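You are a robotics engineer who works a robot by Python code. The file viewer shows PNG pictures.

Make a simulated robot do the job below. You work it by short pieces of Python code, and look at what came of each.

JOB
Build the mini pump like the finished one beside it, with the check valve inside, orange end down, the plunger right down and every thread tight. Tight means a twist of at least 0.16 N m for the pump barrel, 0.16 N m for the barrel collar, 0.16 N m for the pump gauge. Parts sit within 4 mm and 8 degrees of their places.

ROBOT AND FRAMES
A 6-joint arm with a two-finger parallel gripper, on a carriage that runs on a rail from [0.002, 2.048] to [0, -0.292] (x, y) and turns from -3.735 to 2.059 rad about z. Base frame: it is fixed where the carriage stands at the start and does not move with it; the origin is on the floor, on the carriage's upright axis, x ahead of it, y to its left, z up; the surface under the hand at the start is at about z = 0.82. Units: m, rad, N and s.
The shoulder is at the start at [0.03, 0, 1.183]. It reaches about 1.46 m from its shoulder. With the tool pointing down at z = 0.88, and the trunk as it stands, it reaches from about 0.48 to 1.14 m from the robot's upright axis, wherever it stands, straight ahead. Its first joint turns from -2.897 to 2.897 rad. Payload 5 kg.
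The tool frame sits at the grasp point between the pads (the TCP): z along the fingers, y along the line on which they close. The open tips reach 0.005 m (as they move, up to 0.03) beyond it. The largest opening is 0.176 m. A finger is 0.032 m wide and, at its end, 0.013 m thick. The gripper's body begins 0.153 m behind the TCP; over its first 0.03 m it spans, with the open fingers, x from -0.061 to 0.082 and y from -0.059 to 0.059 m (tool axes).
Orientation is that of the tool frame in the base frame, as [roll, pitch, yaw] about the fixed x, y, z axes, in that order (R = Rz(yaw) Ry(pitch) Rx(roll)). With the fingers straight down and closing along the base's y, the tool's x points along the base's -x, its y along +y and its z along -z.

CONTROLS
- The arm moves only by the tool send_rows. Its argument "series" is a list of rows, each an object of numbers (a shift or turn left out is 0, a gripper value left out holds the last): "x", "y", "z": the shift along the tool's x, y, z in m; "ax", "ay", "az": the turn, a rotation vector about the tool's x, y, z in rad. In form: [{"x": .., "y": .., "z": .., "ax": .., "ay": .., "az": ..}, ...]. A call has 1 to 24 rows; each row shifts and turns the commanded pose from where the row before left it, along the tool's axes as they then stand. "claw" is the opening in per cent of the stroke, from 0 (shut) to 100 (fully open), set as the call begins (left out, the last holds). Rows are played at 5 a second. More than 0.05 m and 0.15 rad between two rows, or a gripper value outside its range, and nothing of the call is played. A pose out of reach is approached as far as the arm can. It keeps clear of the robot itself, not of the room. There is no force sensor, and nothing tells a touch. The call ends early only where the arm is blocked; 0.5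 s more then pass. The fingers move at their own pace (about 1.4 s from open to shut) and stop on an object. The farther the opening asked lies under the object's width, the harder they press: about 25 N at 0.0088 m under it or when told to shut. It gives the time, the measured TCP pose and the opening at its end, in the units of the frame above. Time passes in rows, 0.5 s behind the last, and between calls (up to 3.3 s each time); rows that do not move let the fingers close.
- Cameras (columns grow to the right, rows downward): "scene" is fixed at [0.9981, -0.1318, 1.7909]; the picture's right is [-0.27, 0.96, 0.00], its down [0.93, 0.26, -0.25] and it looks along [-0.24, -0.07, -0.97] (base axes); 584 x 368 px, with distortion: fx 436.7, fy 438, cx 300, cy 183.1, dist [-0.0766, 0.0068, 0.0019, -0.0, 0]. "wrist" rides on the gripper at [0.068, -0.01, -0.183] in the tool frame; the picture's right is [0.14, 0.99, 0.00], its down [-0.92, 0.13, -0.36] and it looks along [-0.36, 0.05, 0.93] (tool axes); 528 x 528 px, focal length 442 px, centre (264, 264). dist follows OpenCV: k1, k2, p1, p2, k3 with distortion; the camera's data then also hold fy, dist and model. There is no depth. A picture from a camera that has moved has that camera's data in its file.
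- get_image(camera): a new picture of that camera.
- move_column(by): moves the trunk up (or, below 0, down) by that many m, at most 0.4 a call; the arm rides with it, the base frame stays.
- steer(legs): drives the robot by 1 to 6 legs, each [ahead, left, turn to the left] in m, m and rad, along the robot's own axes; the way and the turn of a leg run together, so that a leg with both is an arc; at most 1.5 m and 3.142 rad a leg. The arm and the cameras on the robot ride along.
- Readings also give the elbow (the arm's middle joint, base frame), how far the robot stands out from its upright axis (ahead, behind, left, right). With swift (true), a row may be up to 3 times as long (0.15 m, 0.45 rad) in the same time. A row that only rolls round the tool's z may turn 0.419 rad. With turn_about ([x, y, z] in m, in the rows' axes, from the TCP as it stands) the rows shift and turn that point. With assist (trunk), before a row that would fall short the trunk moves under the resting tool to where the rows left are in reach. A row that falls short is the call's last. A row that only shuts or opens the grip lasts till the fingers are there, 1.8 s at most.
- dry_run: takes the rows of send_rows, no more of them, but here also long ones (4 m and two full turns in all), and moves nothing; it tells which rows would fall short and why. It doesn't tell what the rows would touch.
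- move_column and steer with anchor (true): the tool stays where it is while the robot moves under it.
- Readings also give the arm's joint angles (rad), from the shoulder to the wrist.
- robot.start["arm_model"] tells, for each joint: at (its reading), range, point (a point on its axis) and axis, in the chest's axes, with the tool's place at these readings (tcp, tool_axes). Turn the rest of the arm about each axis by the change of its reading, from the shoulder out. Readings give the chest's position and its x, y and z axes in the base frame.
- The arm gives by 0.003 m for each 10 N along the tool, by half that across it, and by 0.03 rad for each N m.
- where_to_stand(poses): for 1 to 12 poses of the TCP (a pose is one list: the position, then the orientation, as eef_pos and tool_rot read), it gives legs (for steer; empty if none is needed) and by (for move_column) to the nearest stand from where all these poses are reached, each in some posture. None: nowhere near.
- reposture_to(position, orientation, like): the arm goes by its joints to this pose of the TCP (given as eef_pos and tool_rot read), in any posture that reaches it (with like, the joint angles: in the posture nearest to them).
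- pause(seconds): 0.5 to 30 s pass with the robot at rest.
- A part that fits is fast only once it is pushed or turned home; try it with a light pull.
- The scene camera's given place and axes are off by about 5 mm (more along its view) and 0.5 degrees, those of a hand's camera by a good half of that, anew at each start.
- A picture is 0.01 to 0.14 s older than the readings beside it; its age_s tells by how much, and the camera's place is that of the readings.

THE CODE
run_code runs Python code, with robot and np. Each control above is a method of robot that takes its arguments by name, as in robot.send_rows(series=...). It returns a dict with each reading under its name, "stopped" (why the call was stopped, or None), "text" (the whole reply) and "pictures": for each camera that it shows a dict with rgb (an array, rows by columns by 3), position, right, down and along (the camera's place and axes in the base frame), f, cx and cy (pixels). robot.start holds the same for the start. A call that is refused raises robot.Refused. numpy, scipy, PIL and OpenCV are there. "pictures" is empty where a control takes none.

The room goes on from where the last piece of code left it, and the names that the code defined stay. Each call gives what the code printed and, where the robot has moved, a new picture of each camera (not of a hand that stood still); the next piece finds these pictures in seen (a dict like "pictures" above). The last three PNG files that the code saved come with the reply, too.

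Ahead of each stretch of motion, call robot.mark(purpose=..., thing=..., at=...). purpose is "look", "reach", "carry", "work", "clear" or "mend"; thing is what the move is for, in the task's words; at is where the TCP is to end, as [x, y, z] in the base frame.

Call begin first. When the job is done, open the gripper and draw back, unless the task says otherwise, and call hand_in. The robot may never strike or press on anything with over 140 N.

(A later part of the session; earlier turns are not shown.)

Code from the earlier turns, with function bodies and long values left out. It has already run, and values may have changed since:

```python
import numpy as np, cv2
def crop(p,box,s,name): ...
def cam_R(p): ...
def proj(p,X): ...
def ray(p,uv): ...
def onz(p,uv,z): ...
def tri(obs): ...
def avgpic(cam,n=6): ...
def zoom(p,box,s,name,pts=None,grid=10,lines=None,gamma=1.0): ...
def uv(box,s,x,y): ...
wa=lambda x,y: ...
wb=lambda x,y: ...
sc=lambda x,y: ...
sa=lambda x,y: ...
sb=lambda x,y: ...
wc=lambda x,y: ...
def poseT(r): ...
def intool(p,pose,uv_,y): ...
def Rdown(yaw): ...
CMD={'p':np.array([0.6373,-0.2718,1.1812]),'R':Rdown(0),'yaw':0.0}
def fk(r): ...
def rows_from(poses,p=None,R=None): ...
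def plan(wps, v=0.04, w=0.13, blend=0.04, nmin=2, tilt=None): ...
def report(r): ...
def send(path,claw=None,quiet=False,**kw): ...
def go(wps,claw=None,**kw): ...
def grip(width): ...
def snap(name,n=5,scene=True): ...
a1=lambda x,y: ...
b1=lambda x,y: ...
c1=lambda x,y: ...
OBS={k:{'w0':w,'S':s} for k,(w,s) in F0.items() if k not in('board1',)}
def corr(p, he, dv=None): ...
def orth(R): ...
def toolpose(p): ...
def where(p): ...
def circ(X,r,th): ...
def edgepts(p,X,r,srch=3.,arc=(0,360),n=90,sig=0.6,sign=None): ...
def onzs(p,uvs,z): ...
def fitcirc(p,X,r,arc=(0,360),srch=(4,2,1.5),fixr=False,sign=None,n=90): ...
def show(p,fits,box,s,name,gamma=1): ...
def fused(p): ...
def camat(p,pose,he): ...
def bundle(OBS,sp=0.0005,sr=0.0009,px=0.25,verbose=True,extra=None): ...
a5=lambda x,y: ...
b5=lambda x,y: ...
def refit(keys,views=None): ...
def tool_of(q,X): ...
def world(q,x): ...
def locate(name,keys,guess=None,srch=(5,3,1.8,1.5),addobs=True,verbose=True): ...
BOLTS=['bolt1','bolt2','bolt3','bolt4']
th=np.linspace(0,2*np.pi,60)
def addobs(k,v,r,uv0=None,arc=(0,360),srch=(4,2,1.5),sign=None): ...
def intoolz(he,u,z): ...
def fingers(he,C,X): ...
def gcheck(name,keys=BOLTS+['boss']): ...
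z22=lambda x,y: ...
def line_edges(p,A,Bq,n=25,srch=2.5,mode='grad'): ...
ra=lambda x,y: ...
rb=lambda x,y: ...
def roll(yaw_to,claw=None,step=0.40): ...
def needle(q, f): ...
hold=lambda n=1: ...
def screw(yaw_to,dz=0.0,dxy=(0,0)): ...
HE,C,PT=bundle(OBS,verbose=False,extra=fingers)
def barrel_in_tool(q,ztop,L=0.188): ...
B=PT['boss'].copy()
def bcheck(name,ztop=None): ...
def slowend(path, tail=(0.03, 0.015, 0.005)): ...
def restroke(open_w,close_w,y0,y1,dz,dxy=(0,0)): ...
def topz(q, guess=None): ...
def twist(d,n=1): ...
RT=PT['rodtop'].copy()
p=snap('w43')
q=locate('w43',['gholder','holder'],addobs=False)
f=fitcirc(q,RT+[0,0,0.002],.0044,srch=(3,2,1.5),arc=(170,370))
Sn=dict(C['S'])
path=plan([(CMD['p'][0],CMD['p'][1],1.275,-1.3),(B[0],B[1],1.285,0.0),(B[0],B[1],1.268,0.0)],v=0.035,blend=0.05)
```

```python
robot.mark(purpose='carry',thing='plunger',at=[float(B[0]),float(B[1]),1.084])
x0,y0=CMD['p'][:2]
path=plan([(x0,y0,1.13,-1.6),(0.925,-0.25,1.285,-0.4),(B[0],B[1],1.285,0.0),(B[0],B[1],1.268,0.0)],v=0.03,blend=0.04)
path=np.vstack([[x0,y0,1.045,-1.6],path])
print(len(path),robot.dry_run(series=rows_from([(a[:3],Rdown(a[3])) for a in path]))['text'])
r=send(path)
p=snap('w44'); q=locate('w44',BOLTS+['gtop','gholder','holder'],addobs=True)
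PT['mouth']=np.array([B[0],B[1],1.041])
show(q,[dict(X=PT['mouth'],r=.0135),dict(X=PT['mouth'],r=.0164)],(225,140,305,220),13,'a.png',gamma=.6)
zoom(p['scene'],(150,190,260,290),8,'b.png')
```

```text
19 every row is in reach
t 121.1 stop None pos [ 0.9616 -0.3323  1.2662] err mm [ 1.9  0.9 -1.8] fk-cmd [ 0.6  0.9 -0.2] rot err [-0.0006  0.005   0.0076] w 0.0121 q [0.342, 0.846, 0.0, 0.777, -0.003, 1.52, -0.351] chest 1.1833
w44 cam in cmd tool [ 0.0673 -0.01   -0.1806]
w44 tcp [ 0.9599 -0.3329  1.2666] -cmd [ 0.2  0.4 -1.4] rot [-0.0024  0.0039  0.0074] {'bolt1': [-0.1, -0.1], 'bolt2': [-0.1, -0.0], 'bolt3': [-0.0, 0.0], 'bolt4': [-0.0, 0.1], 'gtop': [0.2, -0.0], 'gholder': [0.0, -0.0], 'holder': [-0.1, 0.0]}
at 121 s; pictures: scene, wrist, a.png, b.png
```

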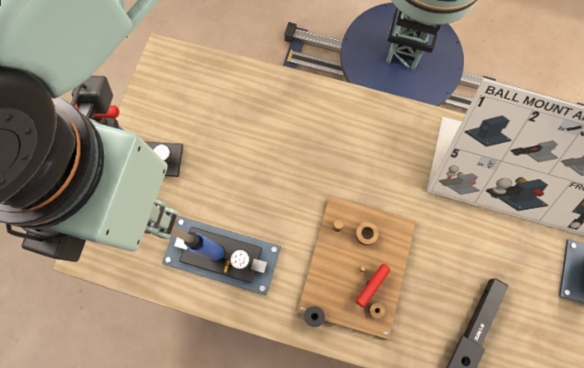

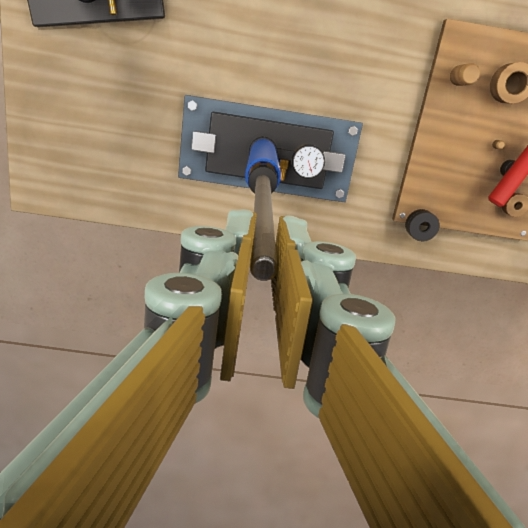

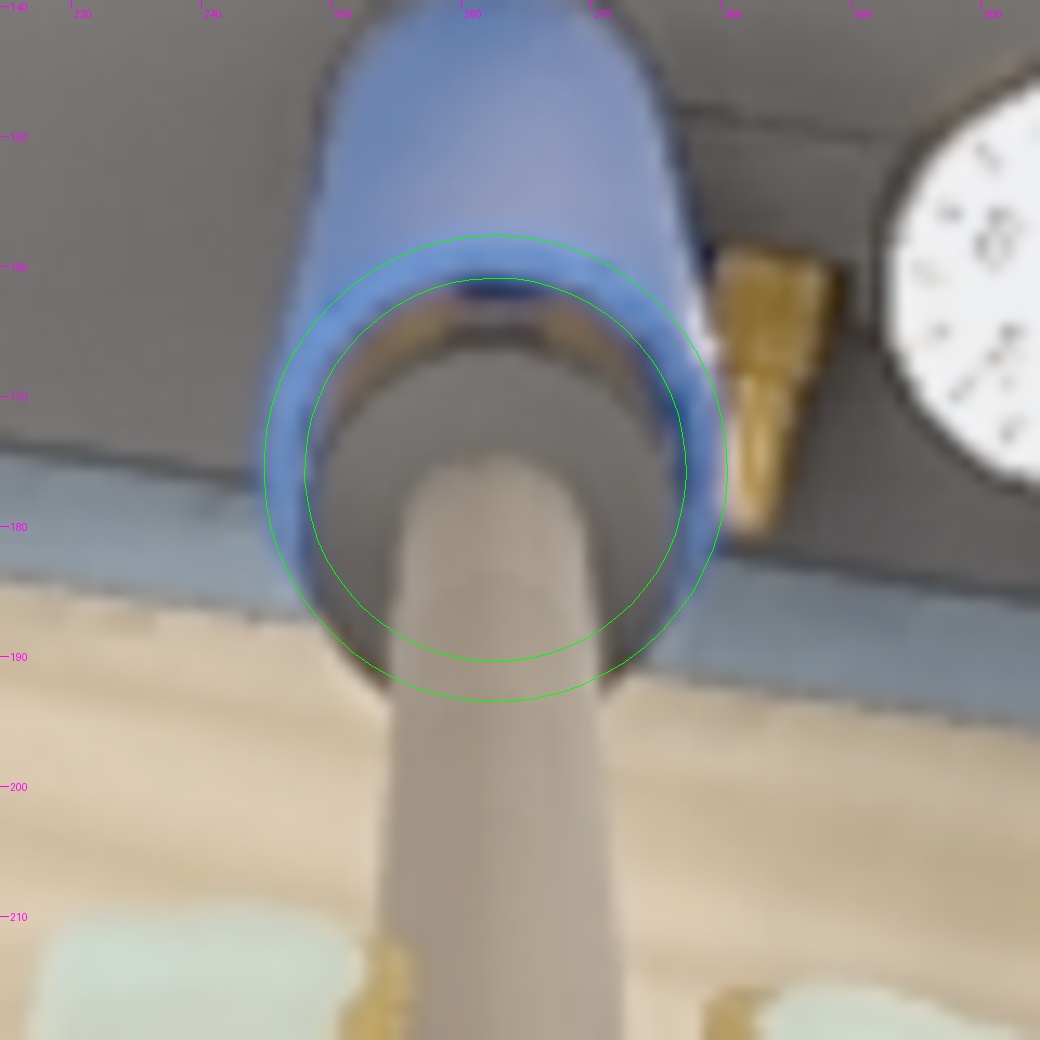

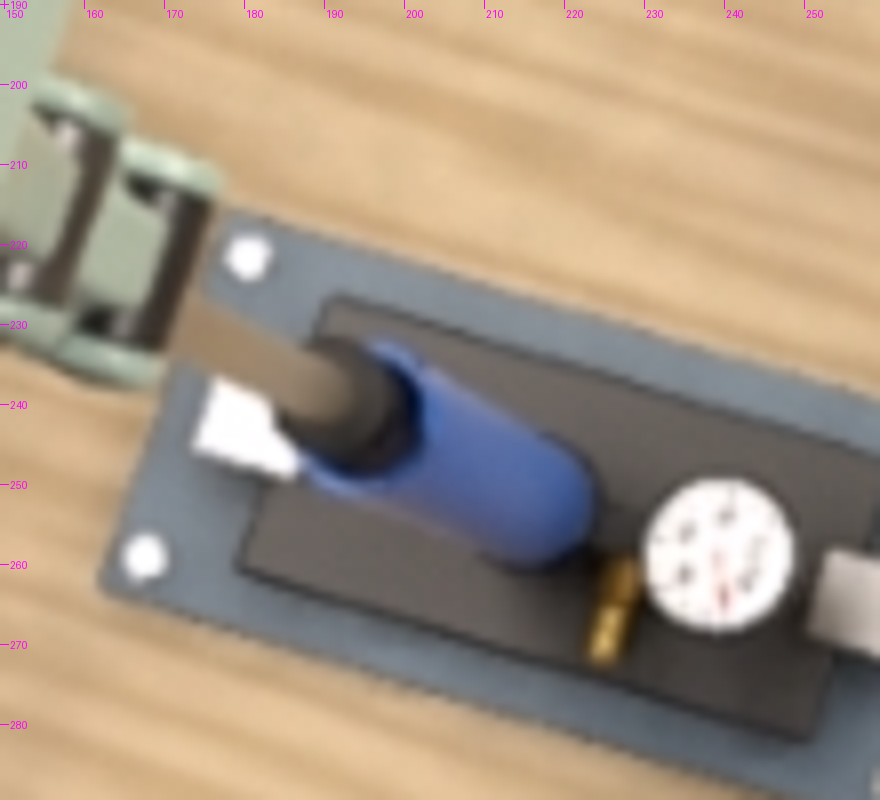

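```python
Sn=dict(C['S']); Sn['rgb']=p['scene']['rgb']
for zt in (0.188,0.192,0.196):
    f=fitcirc(q,world(q,[0,0,zt]),.0122,arc=(60,300),srch=(2,1.5,1.2))
    g=fitcirc(q,world(q,[0,0,zt]),.006,arc=(100,260),srch=(2,1.5,1.2),fixr=True)
    h=fitcirc(Sn,world(q,[0,0,zt]),.0122,srch=(1.5,1.2),fixr=True)
    print(zt,'piston',tool_of(q,f['X']).round(4),round(f['r'],4),((f['X']-PT['mouth'])*1e3).round(1),'rod',tool_of(q,g['X']).round(4),'scene',((h['X']-PT['mouth'])*1e3).round(1))
f=fitcirc(q,world(q,[0,0,.192]),.0122,arc=(60,300),srch=(2,1.5,1.2))
m=fitcirc(q,PT['mouth'],.0164,arc=(70,290),srch=(1.5,1.2),fixr=True); print('mouth',((m['X']-PT['mouth'])*1e3).round(1))
show(q,[f,g],(235,150,295,205),17,'a.png',gamma=.6)
zoom(Sn,(175,222,215,262),22,'b.png',gamma=.6,lines=[proj(Sn,circ(world(q,[0,0,z]),.0122,th)) for z in (.192,.206)])
```

```text
0.188 piston [ 0.0009 -0.0004  0.188 ] 0.0124 [-1.5 -0.5 37.6] rod [ 0.0005 -0.0002  0.188 ] scene [-0.4  1.9 37.6]
0.192 piston [ 0.0002 -0.0003  0.192 ] 0.0125 [-0.7 -0.4 33.6] rod [-2.00e-04 -1.00e-04  1.92e-01] scene [-0.6  0.7 33.6]
0.196 piston [-0.0006 -0.0002  0.196 ] 0.0127 [-0.  -0.3 29.6] rod [-0.0008 -0.      0.196 ] scene [-0.8 -0.4 29.6]
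mouth [-0.7 -0.3  0. ]
at 121 s; pictures: a.png, b.png
```

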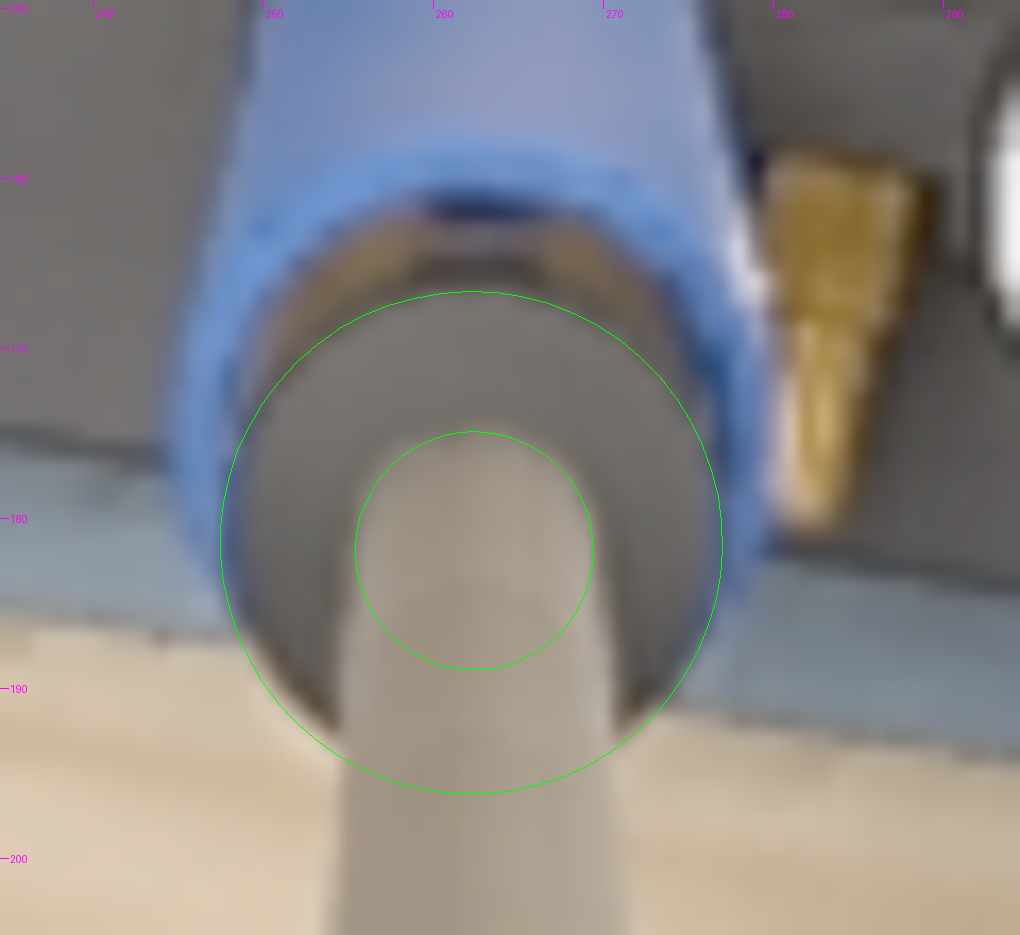

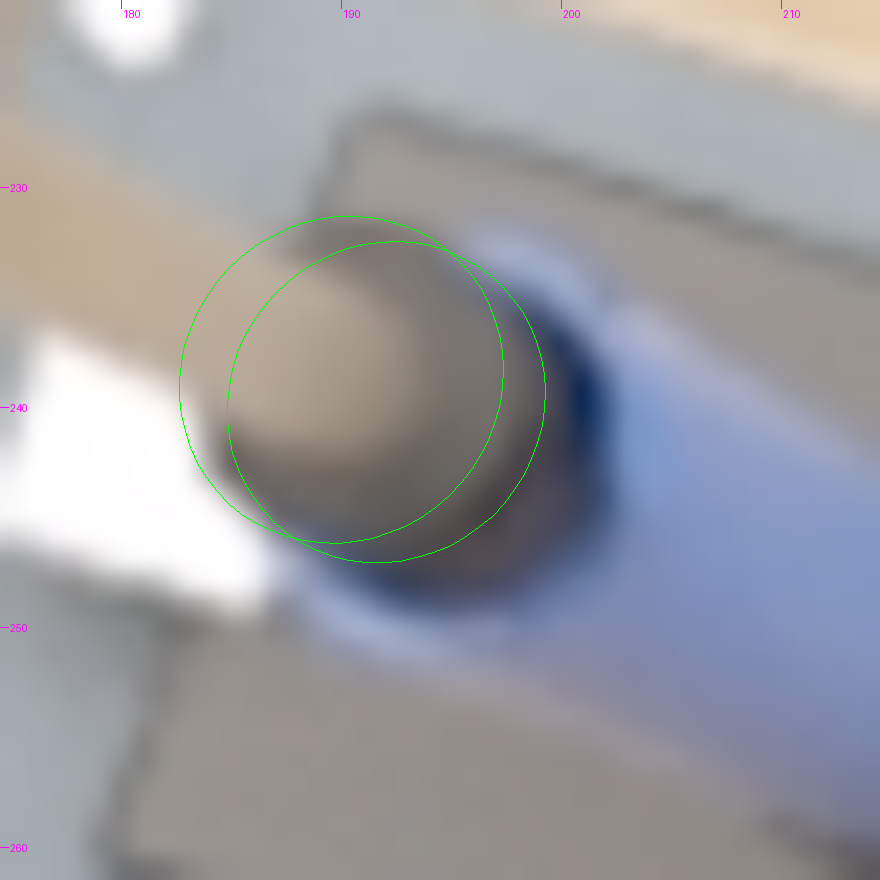

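```python
r=go([(B[0]+0.0002,B[1],1.232,0.0)],v=0.005)
p=snap('w45'); q=locate('w45',BOLTS+['gtop','gholder','holder'],addobs=False)
f=fitcirc(q,world(q,[0,0,-.0086]),.0044,srch=(3,2,1.5),arc=(-90,90),fixr=True); print('rod top',tool_of(q,f['X']).round(4))
show(q,[dict(X=PT['mouth'],r=.0135),f],(215,140,315,290),7,'a.png',gamma=.6)
```

```text
t 123.7 stop None pos [ 0.9599 -0.3317  1.2313] err mm [-0.   1.5 -0.7] fk-cmd [-0.7  0.3 -0.4] rot err [ 0.0006 -0.004   0.0066] w 0.0121 q [0.344, 0.841, 0.0, 0.864, 0.0, 1.435, -0.351] chest 1.1833
w45 cam in cmd tool [ 0.0685 -0.0093 -0.1821]
w45 tcp [ 0.9601 -0.3322  1.232 ] -cmd [ 0.2  1.  -0. ] rot [-0.0004 -0.0031  0.0071] {'bolt1': [-0.1, -0.0], 'bolt2': [-0.1, 0.0], 'bolt3': [0.0, 0.0], 'bolt4': [-0.0, 0.1], 'gtop': [0.3, 0.0]}
rod top [-0.0005  0.0001 -0.0086]
at 124 s; pictures: scene, wrist, a.png
```

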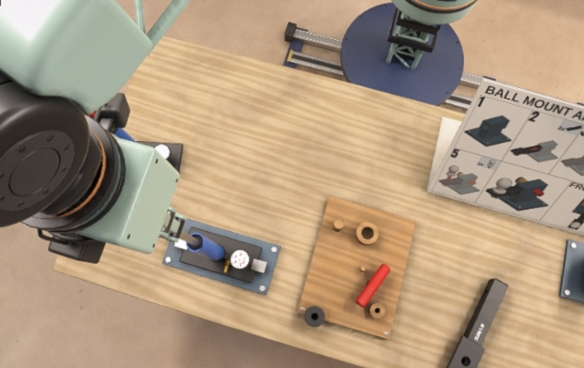

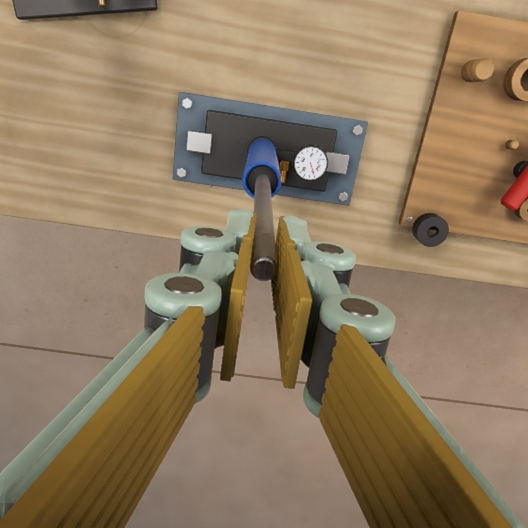

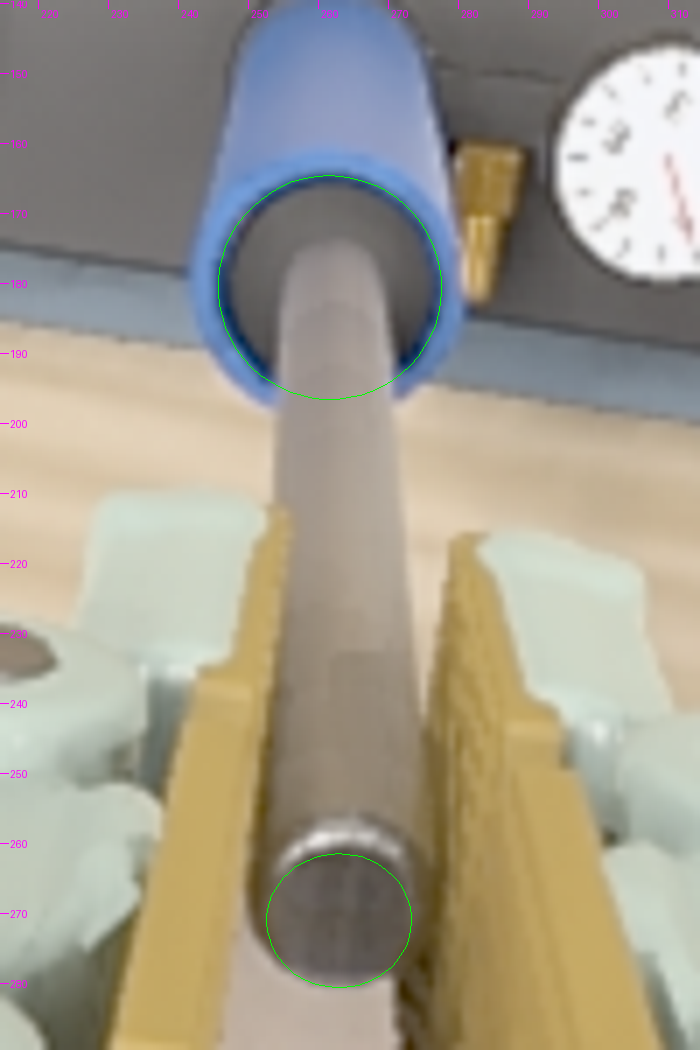

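```python
robot.mark(purpose='work',thing='plunger',at=[float(B[0]),float(B[1]),1.083])
path=plan([(B[0]+0.0002,B[1]-0.0003,1.098,0.0)],v=0.018)
path=np.vstack([path,[[B[0]+0.0002,B[1]-0.0003,z,0] for z in (1.093,1.089,1.086,1.083,1.081)]])
r=send(path)
p=snap('w46'); q=locate('w46',BOLTS+['gtop','gholder','holder'],addobs=False)
f=fitcirc(q,world(q,[0,0,-.0086]),.0044,srch=(3,2,1.5),arc=(-90,90),fixr=True); print('rod top',tool_of(q,f['X']).round(4))
show(q,[dict(X=PT['mouth'],r=.0135),f],(215,140,315,290),7,'a.png',gamma=.6)
```

```text
t 126.9 stop None pos [ 0.9588 -0.3325  1.083 ] err mm [-1.1  1.   2. ] fk-cmd [0.3 0.9 2.5] rot err [ 0.0016 -0.004   0.0066] w 0.0121 q [0.344, 0.895, 0.0, 1.068, 0.002, 1.176, -0.353] chest 1.1834
w46 cam in cmd tool [ 0.0678 -0.0108 -0.1865]
w46 tcp [ 0.96   -0.3327  1.0843] -cmd [0.1 0.9 3.3] rot [ 0.001  -0.0034  0.0073] {'bolt1': [-0.1, -0.1], 'bolt2': [-0.1, -0.1], 'bolt3': [0.0, 0.1], 'bolt4': [-0.1, 0.0], 'gtop': [0.2, 0.0]}
rod top [-0.0005  0.0001 -0.0086]
at 127 s; pictures: scene, wrist, a.png
```

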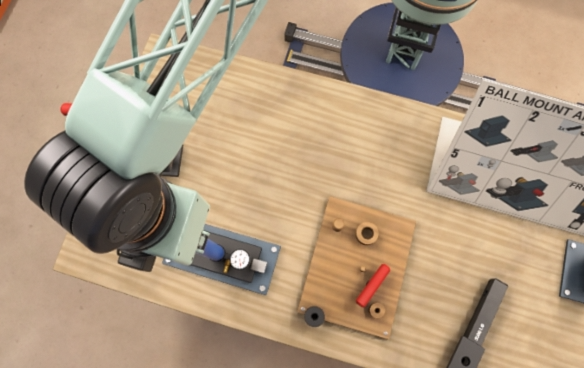

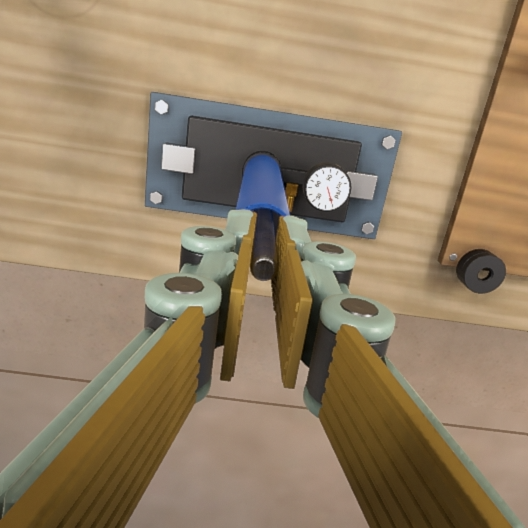

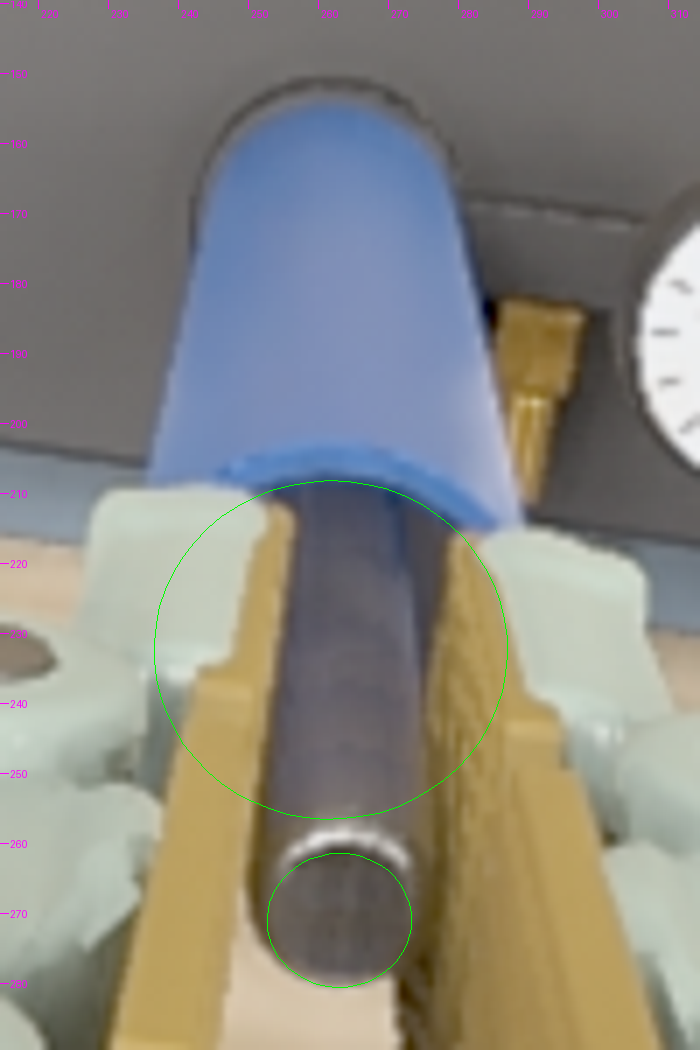

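```python
robot.mark(purpose='clear',thing='plunger',at=[0.960,-0.3335,1.15])
a=np.r_[CMD['p']+[0,0,0.003],0.0]
r=send([a,a,a],claw=100*0.058/0.176)
p=snap('w47'); q=locate('w47',BOLTS+['gtop','gholder','holder'],addobs=False)
f=fitcirc(q,[B[0],B[1],1.093],.0044,srch=(6,3,2,1.5),arc=(-90,90),fixr=True); print('rod top',((f['X']-B)*1e3).round(1))
show(q,[dict(X=PT['mouth'],r=.0135),f],(215,140,315,290),7,'a.png',gamma=.6)
# refine the collar's centre from the views so far
for v in ['w1','w3','w15','w19','w25','w41','w42','w44','w45','w46']:
    u=proj(C[v],PT['collar'])[0]
    if 25<u[0]<505 and 25<u[1]<505:
        c=C[v]['position']; a0=np.degrees(np.arctan2(PT['collar'][1]-c[1],PT['collar'][0]-c[0]))
        g=fitcirc(C[v],PT['collar'],.021,arc=(a0-80,a0+80),srch=(3,2,1.5),fixr=True); h=fitcirc(C[v],PT['collar'],.021,arc=(a0-95,a0+95),srch=(3,2,1.5))
        print(v,g['X'].round(4),round(g['inl'],2),h['X'].round(4),round(h['r'],4))
```

```text
t 128.0 stop None pos [ 0.9586 -0.3315  1.0829] err mm [-1.3  2.  -1.1] fk-cmd [-0.6  1.3 -1.5] rot err [ 0.0016 -0.004   0.0066] w 0.058 q [0.344, 0.895, 0.0, 1.07, 0.002, 1.176, -0.353] chest 1.1833
w47 cam in cmd tool [ 0.0688 -0.0096 -0.1818]
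w47 tcp [ 0.9599 -0.3325  1.0832] -cmd [ 0.   1.1 -0.8] rot [ 0.0008 -0.0027  0.0072] {'bolt1': [-0.1, -0.1], 'bolt2': [-0.0, -0.0], 'bolt3': [-0.0, 0.1], 'bolt4': [-0.1, 0.1], 'gtop': [0.2, 0.0]}
rod top [ -1.1  -0.7 228.7]
w1 [ 1.0269 -0.0961  0.8563] 1.0 [ 1.027  -0.096   0.8563] 0.021
w3 [ 1.0261 -0.0961  0.8563] 0.98 [ 1.0264 -0.0961  0.8563] 0.0208
Traceback (most recent call last):
  File "code63", line 10, in <module>
    u=proj(C[v],PT['collar'])[0]
           ~^^^
KeyError: 'w15'
at 128 s; pictures: scene, wrist, a.png
```

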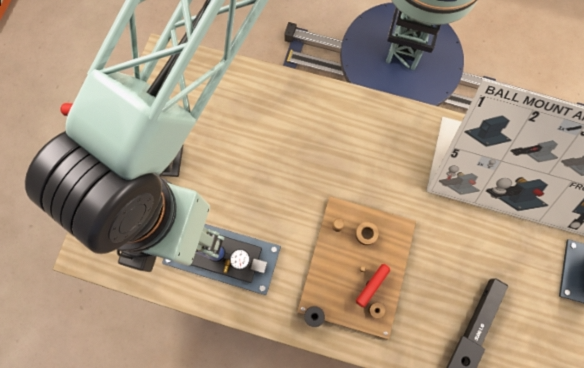

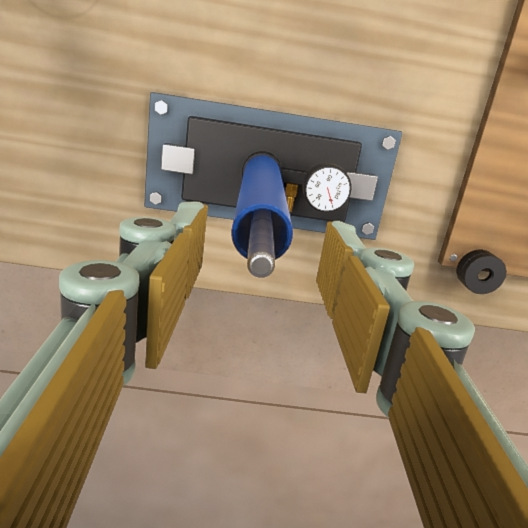

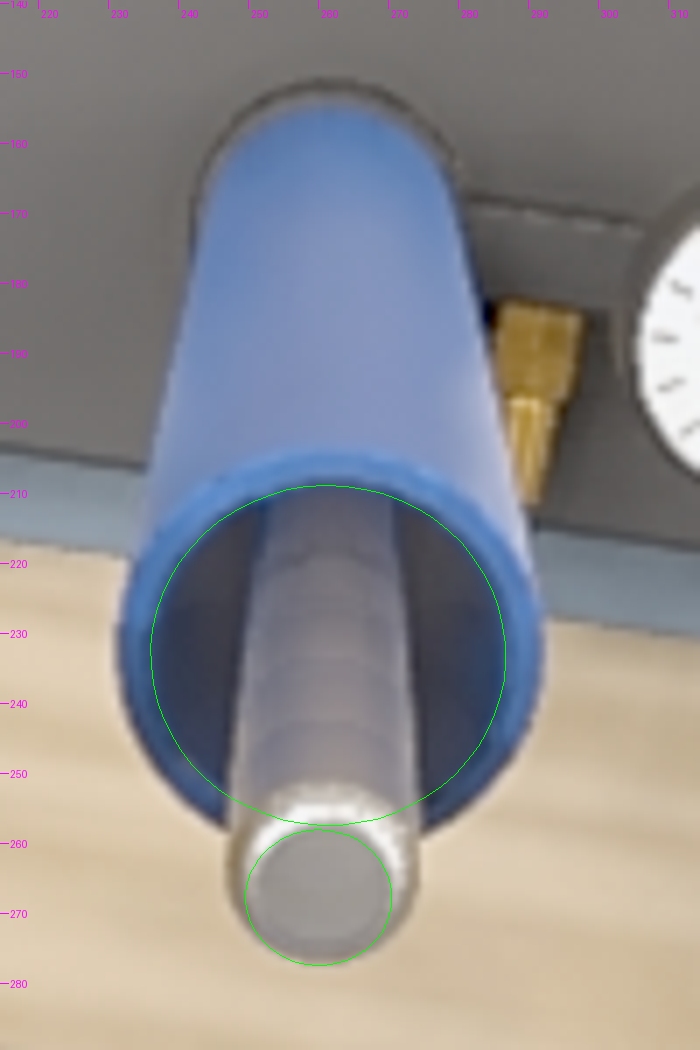

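```python
CO=np.array([1.0265,-0.0960,0.8563])
robot.mark(purpose='reach',thing='barrel collar',at=[1.0265,-0.096,0.869])
path=plan([(0.960,-0.3335,1.155,0.0),(1.0,-0.20,1.12,0.15),(CO[0],CO[1],1.0,0.3),(CO[0],CO[1],0.92,0.3)],v=0.04,blend=0.035)
print(len(path),robot.dry_run(series=rows_from([(a[:3],Rdown(a[3])) for a in path]))['text'])
r=send(path)
p=snap('w48'); q=locate('w48',['bolt3','bolt4','gholder','screw2','screw'],addobs=True)
f=fitcirc(q,CO,.021,arc=(-80,120),srch=(4,2,1.5)); h=fitcirc(q,CO,.0075,srch=(3,2,1.5)); print(f['X'].round(4),f['r'],h['X'].round(4),h['r'])
show(q,[f,h],(200,160,330,290),8,'a.png',gamma=.6)
zoom(p['scene'],(170,215,230,270),14,'b.png')
```

```text
13 every row is in reach
t 131.2 stop None pos [ 1.0253 -0.095   0.9204] err mm [-1.2  1.   0.4] fk-cmd [ 0.3 -0.   1.4] rot err [-0.0003  0.003   0.0016] w 0.058 q [0.096, 1.04, 0.0, 1.108, 0.0, 0.995, -0.398] chest 1.1833
w48 cam in cmd tool [ 0.0686 -0.009  -0.1832]
w48 tcp [ 1.0259 -0.0951  0.9207] -cmd [-0.6  0.9  0.7] rot [0.0002 0.0021 0.0031] {'bolt4': [0.0, 0.0], 'gholder': [-0.1, 0.2], 'screw2': [-0.1, -0.1], 'screw': [0.2, -0.3]}
[ 1.0268 -0.0959  0.8563] 0.02098313811431057 [ 1.0261 -0.0955  0.8563] 0.007115718806569286
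at 131 s; pictures: scene, wrist, a.png, b.png
```

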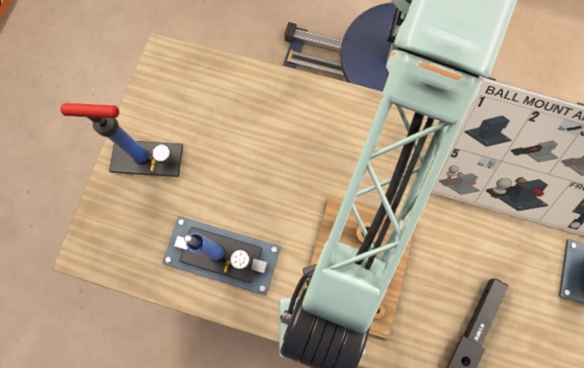

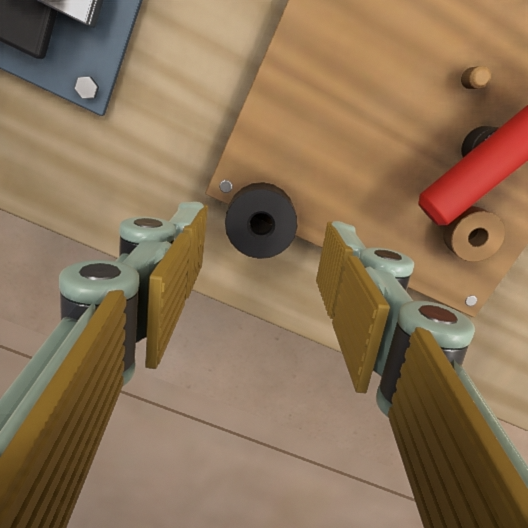

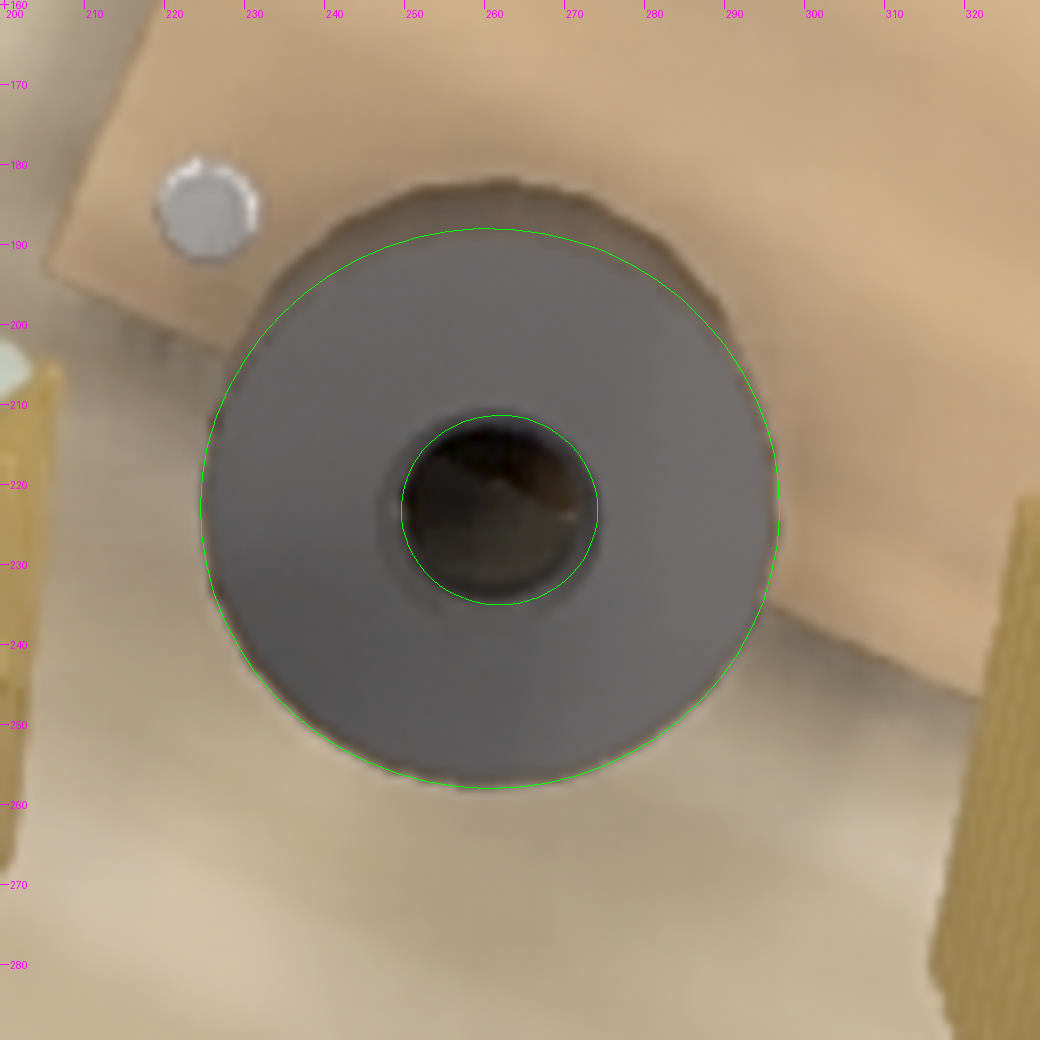

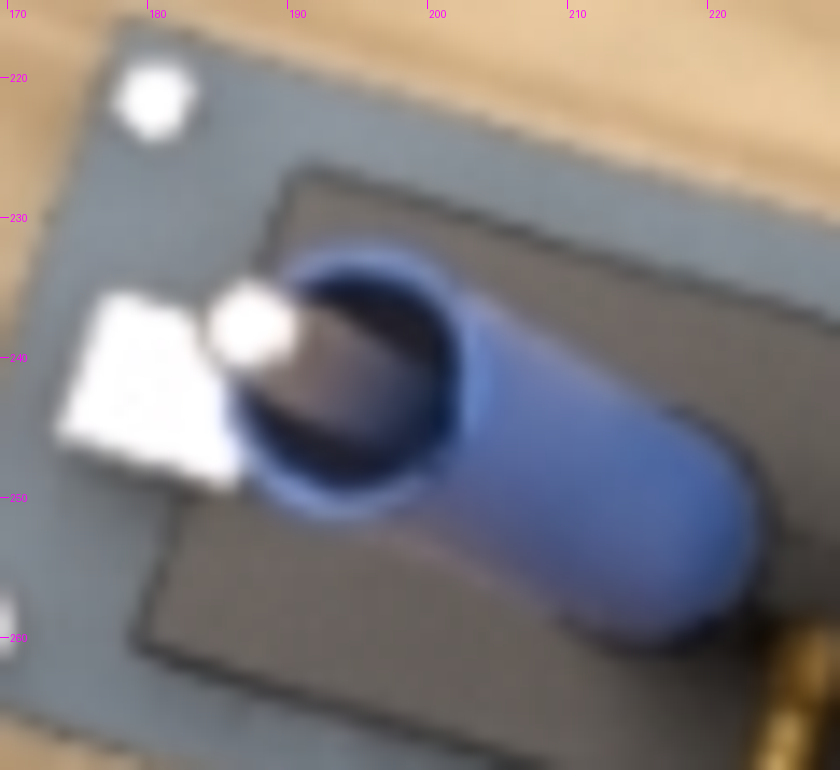

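```python
Sn=dict(C['S']); Sn['rgb']=p['scene']['rgb']
print('rod top',tri([(C['w47'],uv((215,140),7,320,896)),(Sn,uv((170,215),14,252,324))]))
CO=np.array([1.0266,-0.0959,0.8563])
r=go([(1.0270,-0.0964,0.90,0.3),(1.0270,-0.0964,0.869,0.3)],v=0.015,blend=0.01)
p=snap('w49'); q=locate('w49',['bolt3','bolt4','gholder','screw2','screw'],addobs=False)
f=fitcirc(q,CO,.021,arc=(-80,110),srch=(4,2,1.5)); print(f['X'].round(4),f['r'],tool_of(q,f['X']).round(4))
show(q,[f],(200,180,330,310),8,'a.png',gamma=.6)
```

```text
rod top (array([ 0.95951347, -0.33359391,  1.0901176 ]), [array([ 0.3, -0.2]), array([-0.1,  0. ])])
t 132.6 stop None pos [ 1.0247 -0.096   0.8696] err mm [-2.3  0.4  0.6] fk-cmd [-1.8  0.6 -0. ] rot err [-0.0003  0.003   0.0016] w 0.058 q [0.096, 1.087, 0.0, 1.121, 0.0, 0.937, -0.4] chest 1.1833
w49 cam in cmd tool [ 0.0691 -0.0094 -0.1826]
w49 tcp [ 1.0256 -0.095   0.8692] -cmd [-1.4  1.4  0.2] rot [0.0011 0.0025 0.0038] {'bolt4': [0.1, 0.1], 'screw2': [-0.2, -0.0], 'screw': [0.1, -0.0]}
[ 1.0267 -0.096   0.8563] 0.021006379473400106 [-0.0009 -0.0013  0.0129]
at 133 s; pictures: scene, wrist, a.png
```

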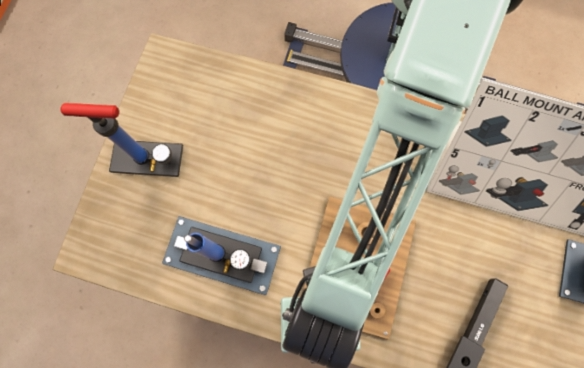

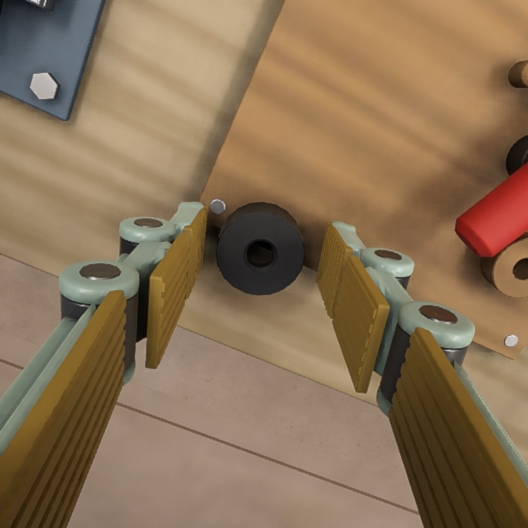

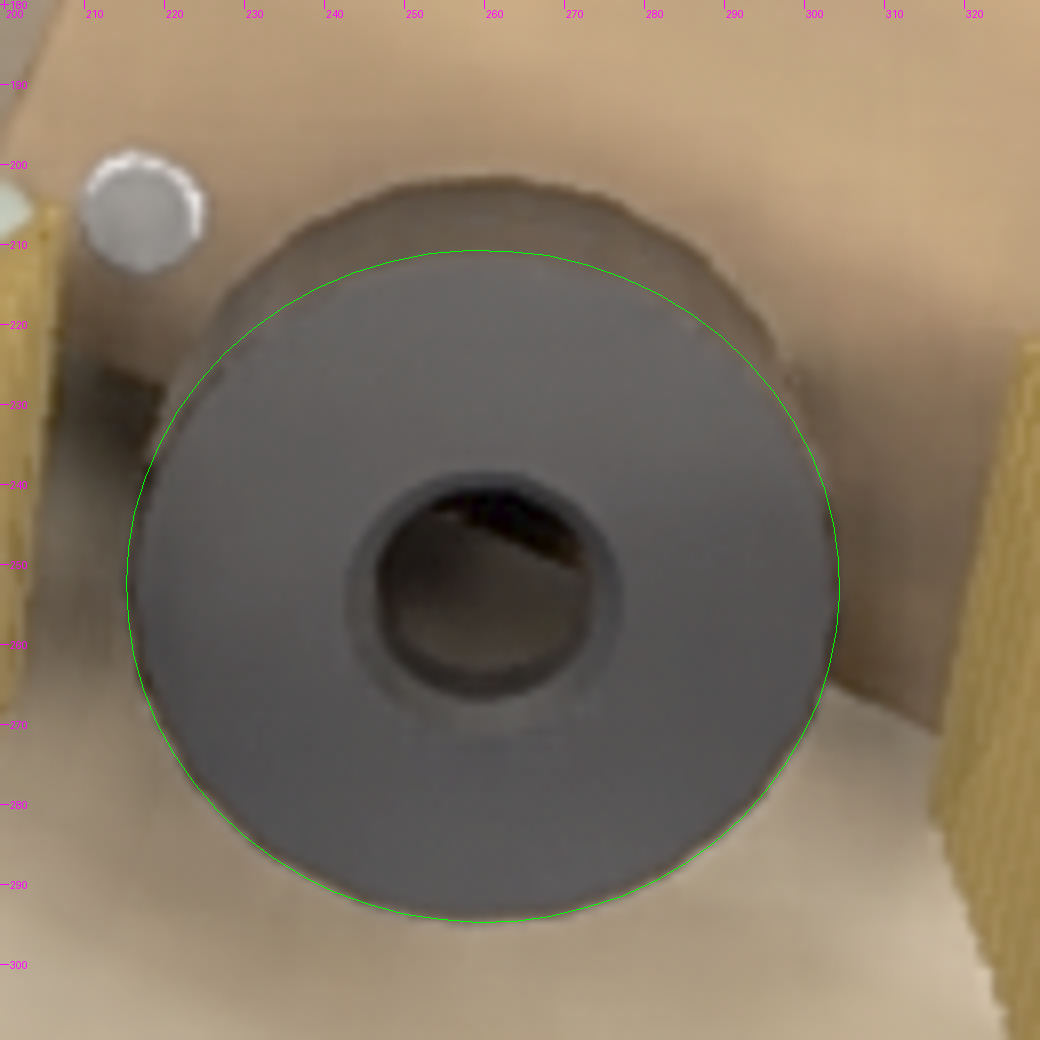

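```python
d=Rdown(0.3)@np.array([-0.0007,-0.0010,0]); a=np.r_[CMD['p']+d,0.3]
r=send([a,a,a],claw=100*0.031/0.176)
p=snap('w50'); q=locate('w50',['bolt3','bolt4','screw2','screw'],addobs=False)
f=fitcirc(q,CO,.021,arc=(-50,80),srch=(4,2,1.5),fixr=True); h=fitcirc(q,CO-[0,0,.0015],.0064,srch=(3,2,1.5)); print(tool_of(q,f['X']).round(4),tool_of(q,h['X']).round(4),h['r'])
show(q,[f,h],(200,180,330,310),8,'a.png',gamma=.6)
```

```text
t 133.3 stop None pos [ 1.026  -0.0956  0.8692] err mm [-2.   1.5  0.2] fk-cmd [-1.2  1.2  0.4] rot err [-0.0003  0.003   0.0016] w 0.042 q [0.096, 1.089, 0.0, 1.115, 0.0, 0.941, -0.398] chest 1.1833
w50 cam in cmd tool [ 0.0689 -0.0075 -0.1834]
w50 tcp [ 1.0265 -0.095   0.8695] -cmd [-1.4  2.2  0.5] rot [0.0013 0.0028 0.0038] {'bolt4': [0.1, 0.2], 'screw2': [-0.3, -0.2], 'screw': [0.2, 0.0]}
[-0.0009  0.0001  0.0132] [ 0.     -0.0001  0.0147] 0.006188621169755531
at 133 s; pictures: scene, wrist, a.png
```

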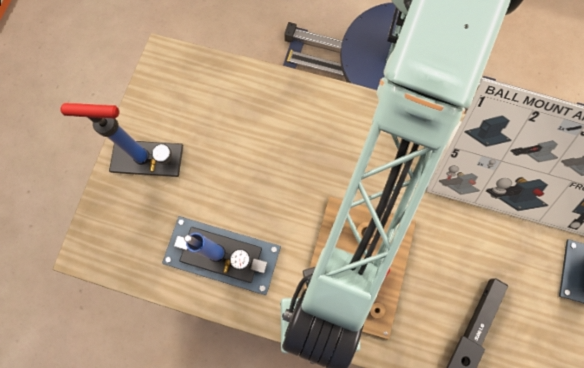

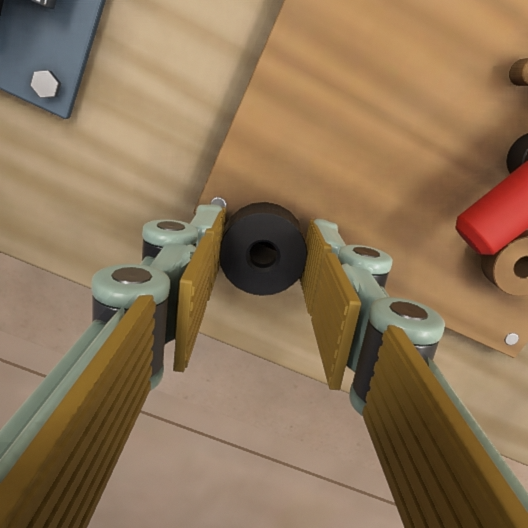

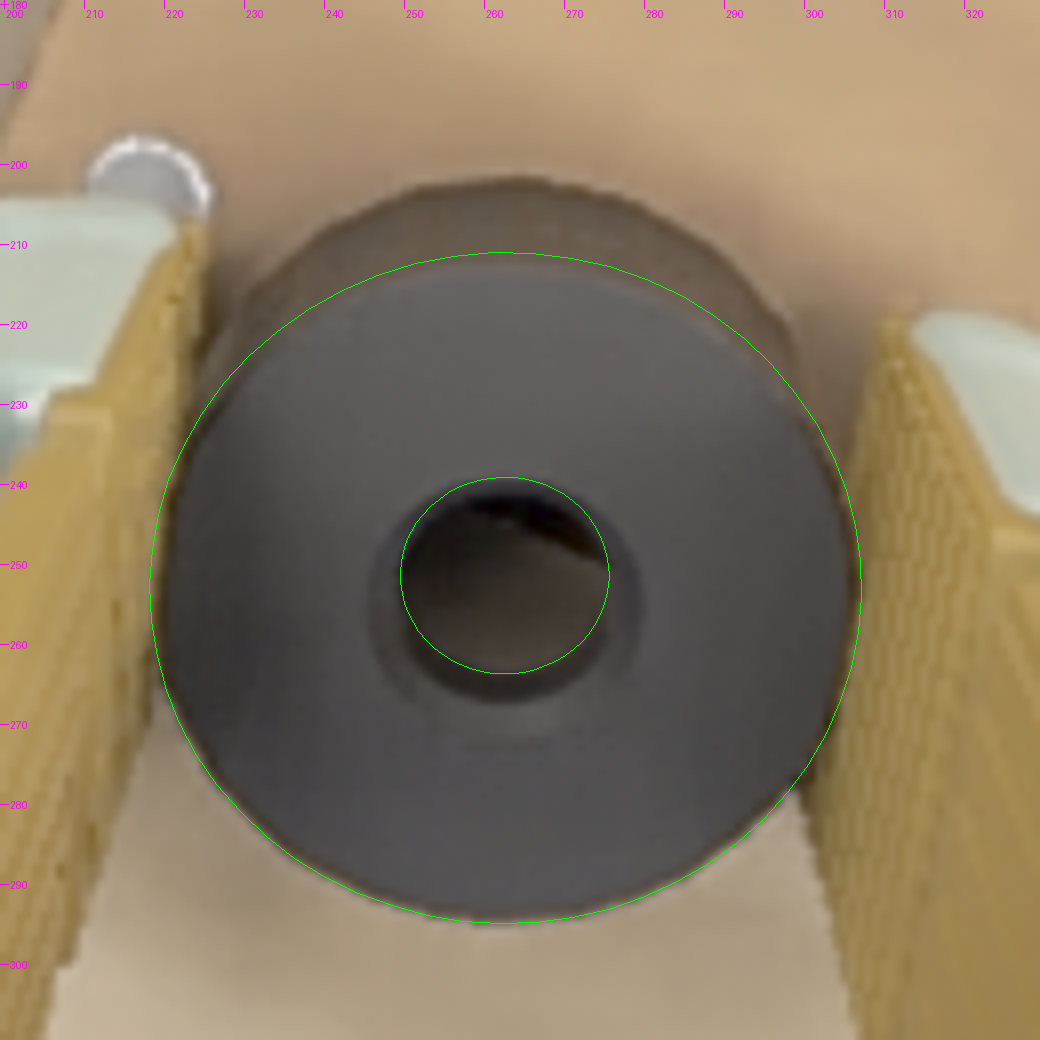

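```python
CL=np.array([-0.0009,0.0001,0.0132]); ROD=np.array([0.9595,-0.3335,1.091])
robot.mark(purpose='carry',thing='barrel collar',at=[0.960,-0.334,1.067])
x0,y0=CMD['p'][:2]
path=plan([(x0,y0,0.96,0.6),(0.985,-0.24,1.16,2.0),(0.9600,-0.3342,1.16,2.52),(0.9600,-0.3342,1.118,2.52)],v=0.035,blend=0.03)
print(len(path),robot.dry_run(series=rows_from([(a[:3],Rdown(a[3])) for a in path]))['text'])
r=send(path)
def ccheck(name,zt=None,keys=BOLTS+['gtop','gholder','holder']):
    p=snap(name); q=locate(name,keys,addobs=False); a0=np.degrees(CMD['yaw'])
    f=fitcirc(q,world(q,CL),.021,arc=(a0-65,a0+65),srch=(3,2,1.5),fixr=True)
    print('collar in tool',tool_of(q,f['X']).round(4),'- axis',((f['X']-PT['mouth'])*1e3).round(1)); return q,f
q,f=ccheck('w51'); print('collar-rod',((f['X']-ROD)*1e3).round(1))
show(q,[f,dict(X=ROD,r=.0044),dict(X=PT['mouth'],r=.0164)],(200,160,330,310),7,'a.png',gamma=.6)
```

```text
21 every row is in reach
t 138.0 stop None pos [ 0.9584 -0.3321  1.1173] err mm [-1.6  2.1 -0.7] fk-cmd [-1.7  1.4  0.2] rot err [-0.0065  0.0022  0.0046] w 0.042 q [0.342, 0.874, 0.0, 1.037, -0.007, 1.229, -2.864] chest 1.1833
w51 cam in cmd tool [ 0.0669 -0.0105 -0.1828]
w51 tcp [ 0.9584 -0.3324  1.118 ] -cmd [-1.6  1.8  0. ] rot [-0.0061  0.0015  0.0053] {'bolt1': [-0.0, -0.0], 'bolt2': [-0.0, -0.2], 'bolt4': [0.2, 0.0], 'gtop': [-0.1, 0.2]}
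collar in tool [-0.0009  0.0001  0.0132] - axis [-2.1  1.2 63.8]
collar-rod [-1.9  1.5 13.8]
at 138 s; pictures: scene, wrist, a.png
```

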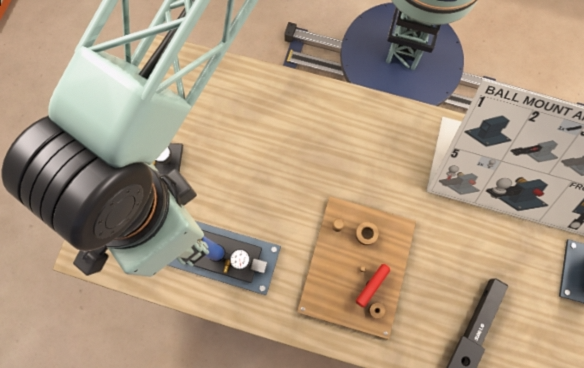

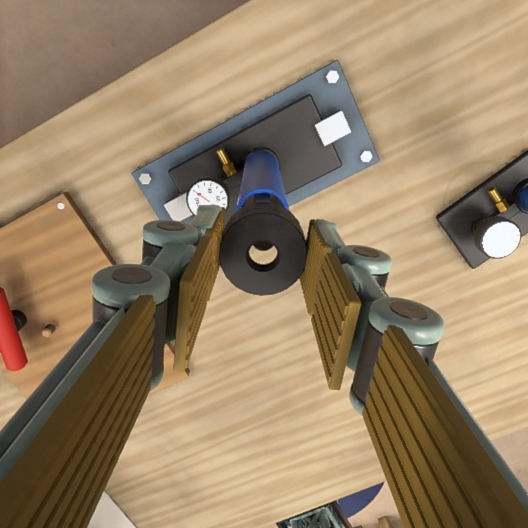

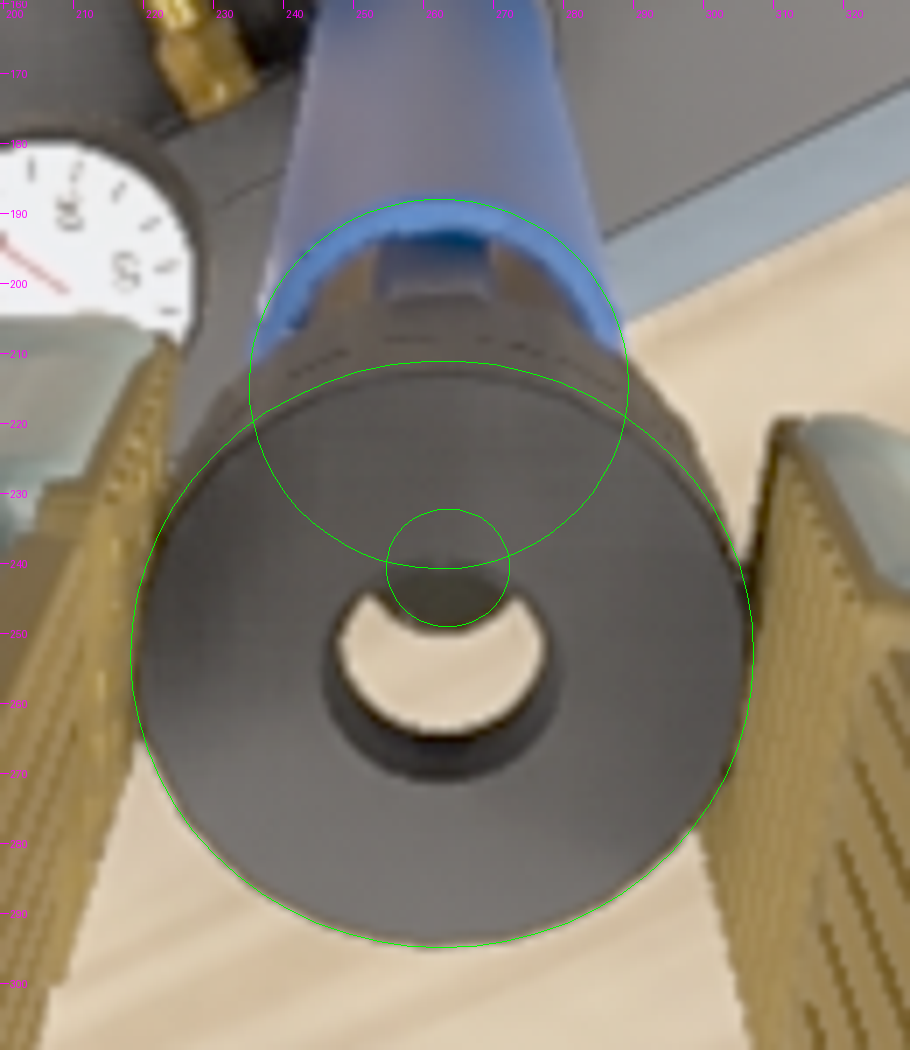

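```python
r=go([(0.9614,-0.3352,1.1145,2.52)],v=0.002)
q,f=ccheck('w52'); print('collar-rod',((f['X']-ROD)*1e3).round(1))
show(q,[f,dict(X=ROD,r=.0044),dict(X=PT['mouth'],r=.0164)],(220,180,310,300),8,'a.png',gamma=.6)
```

```text
t 138.8 stop None pos [ 0.9621 -0.3333  1.1145] err mm [0.7 1.9 0. ] fk-cmd [-0.7  1.5  0.9] rot err [-0.0054  0.0038  0.0046] w 0.042 q [0.342, 0.881, 0.0, 1.028, -0.007, 1.232, -2.866] chest 1.1833
w52 cam in cmd tool [ 0.0663 -0.0105 -0.1829]
w52 tcp [ 0.9606 -0.3333  1.1142] -cmd [-0.8  1.9 -0.3] rot [-0.0073  0.0017  0.0059] {'bolt1': [-0.0, 0.1], 'bolt2': [0.1, -0.2], 'bolt4': [-0.2, 0.0], 'gtop': [-0.3, 0.3], 'holder': [0.6, -0.3]}
collar in tool [-0.0009  0.0001  0.0132] - axis [ 0.1  0.3 60. ]
collar-rod [ 0.4  0.6 10. ]
at 139 s; pictures: scene, wrist, a.png
```

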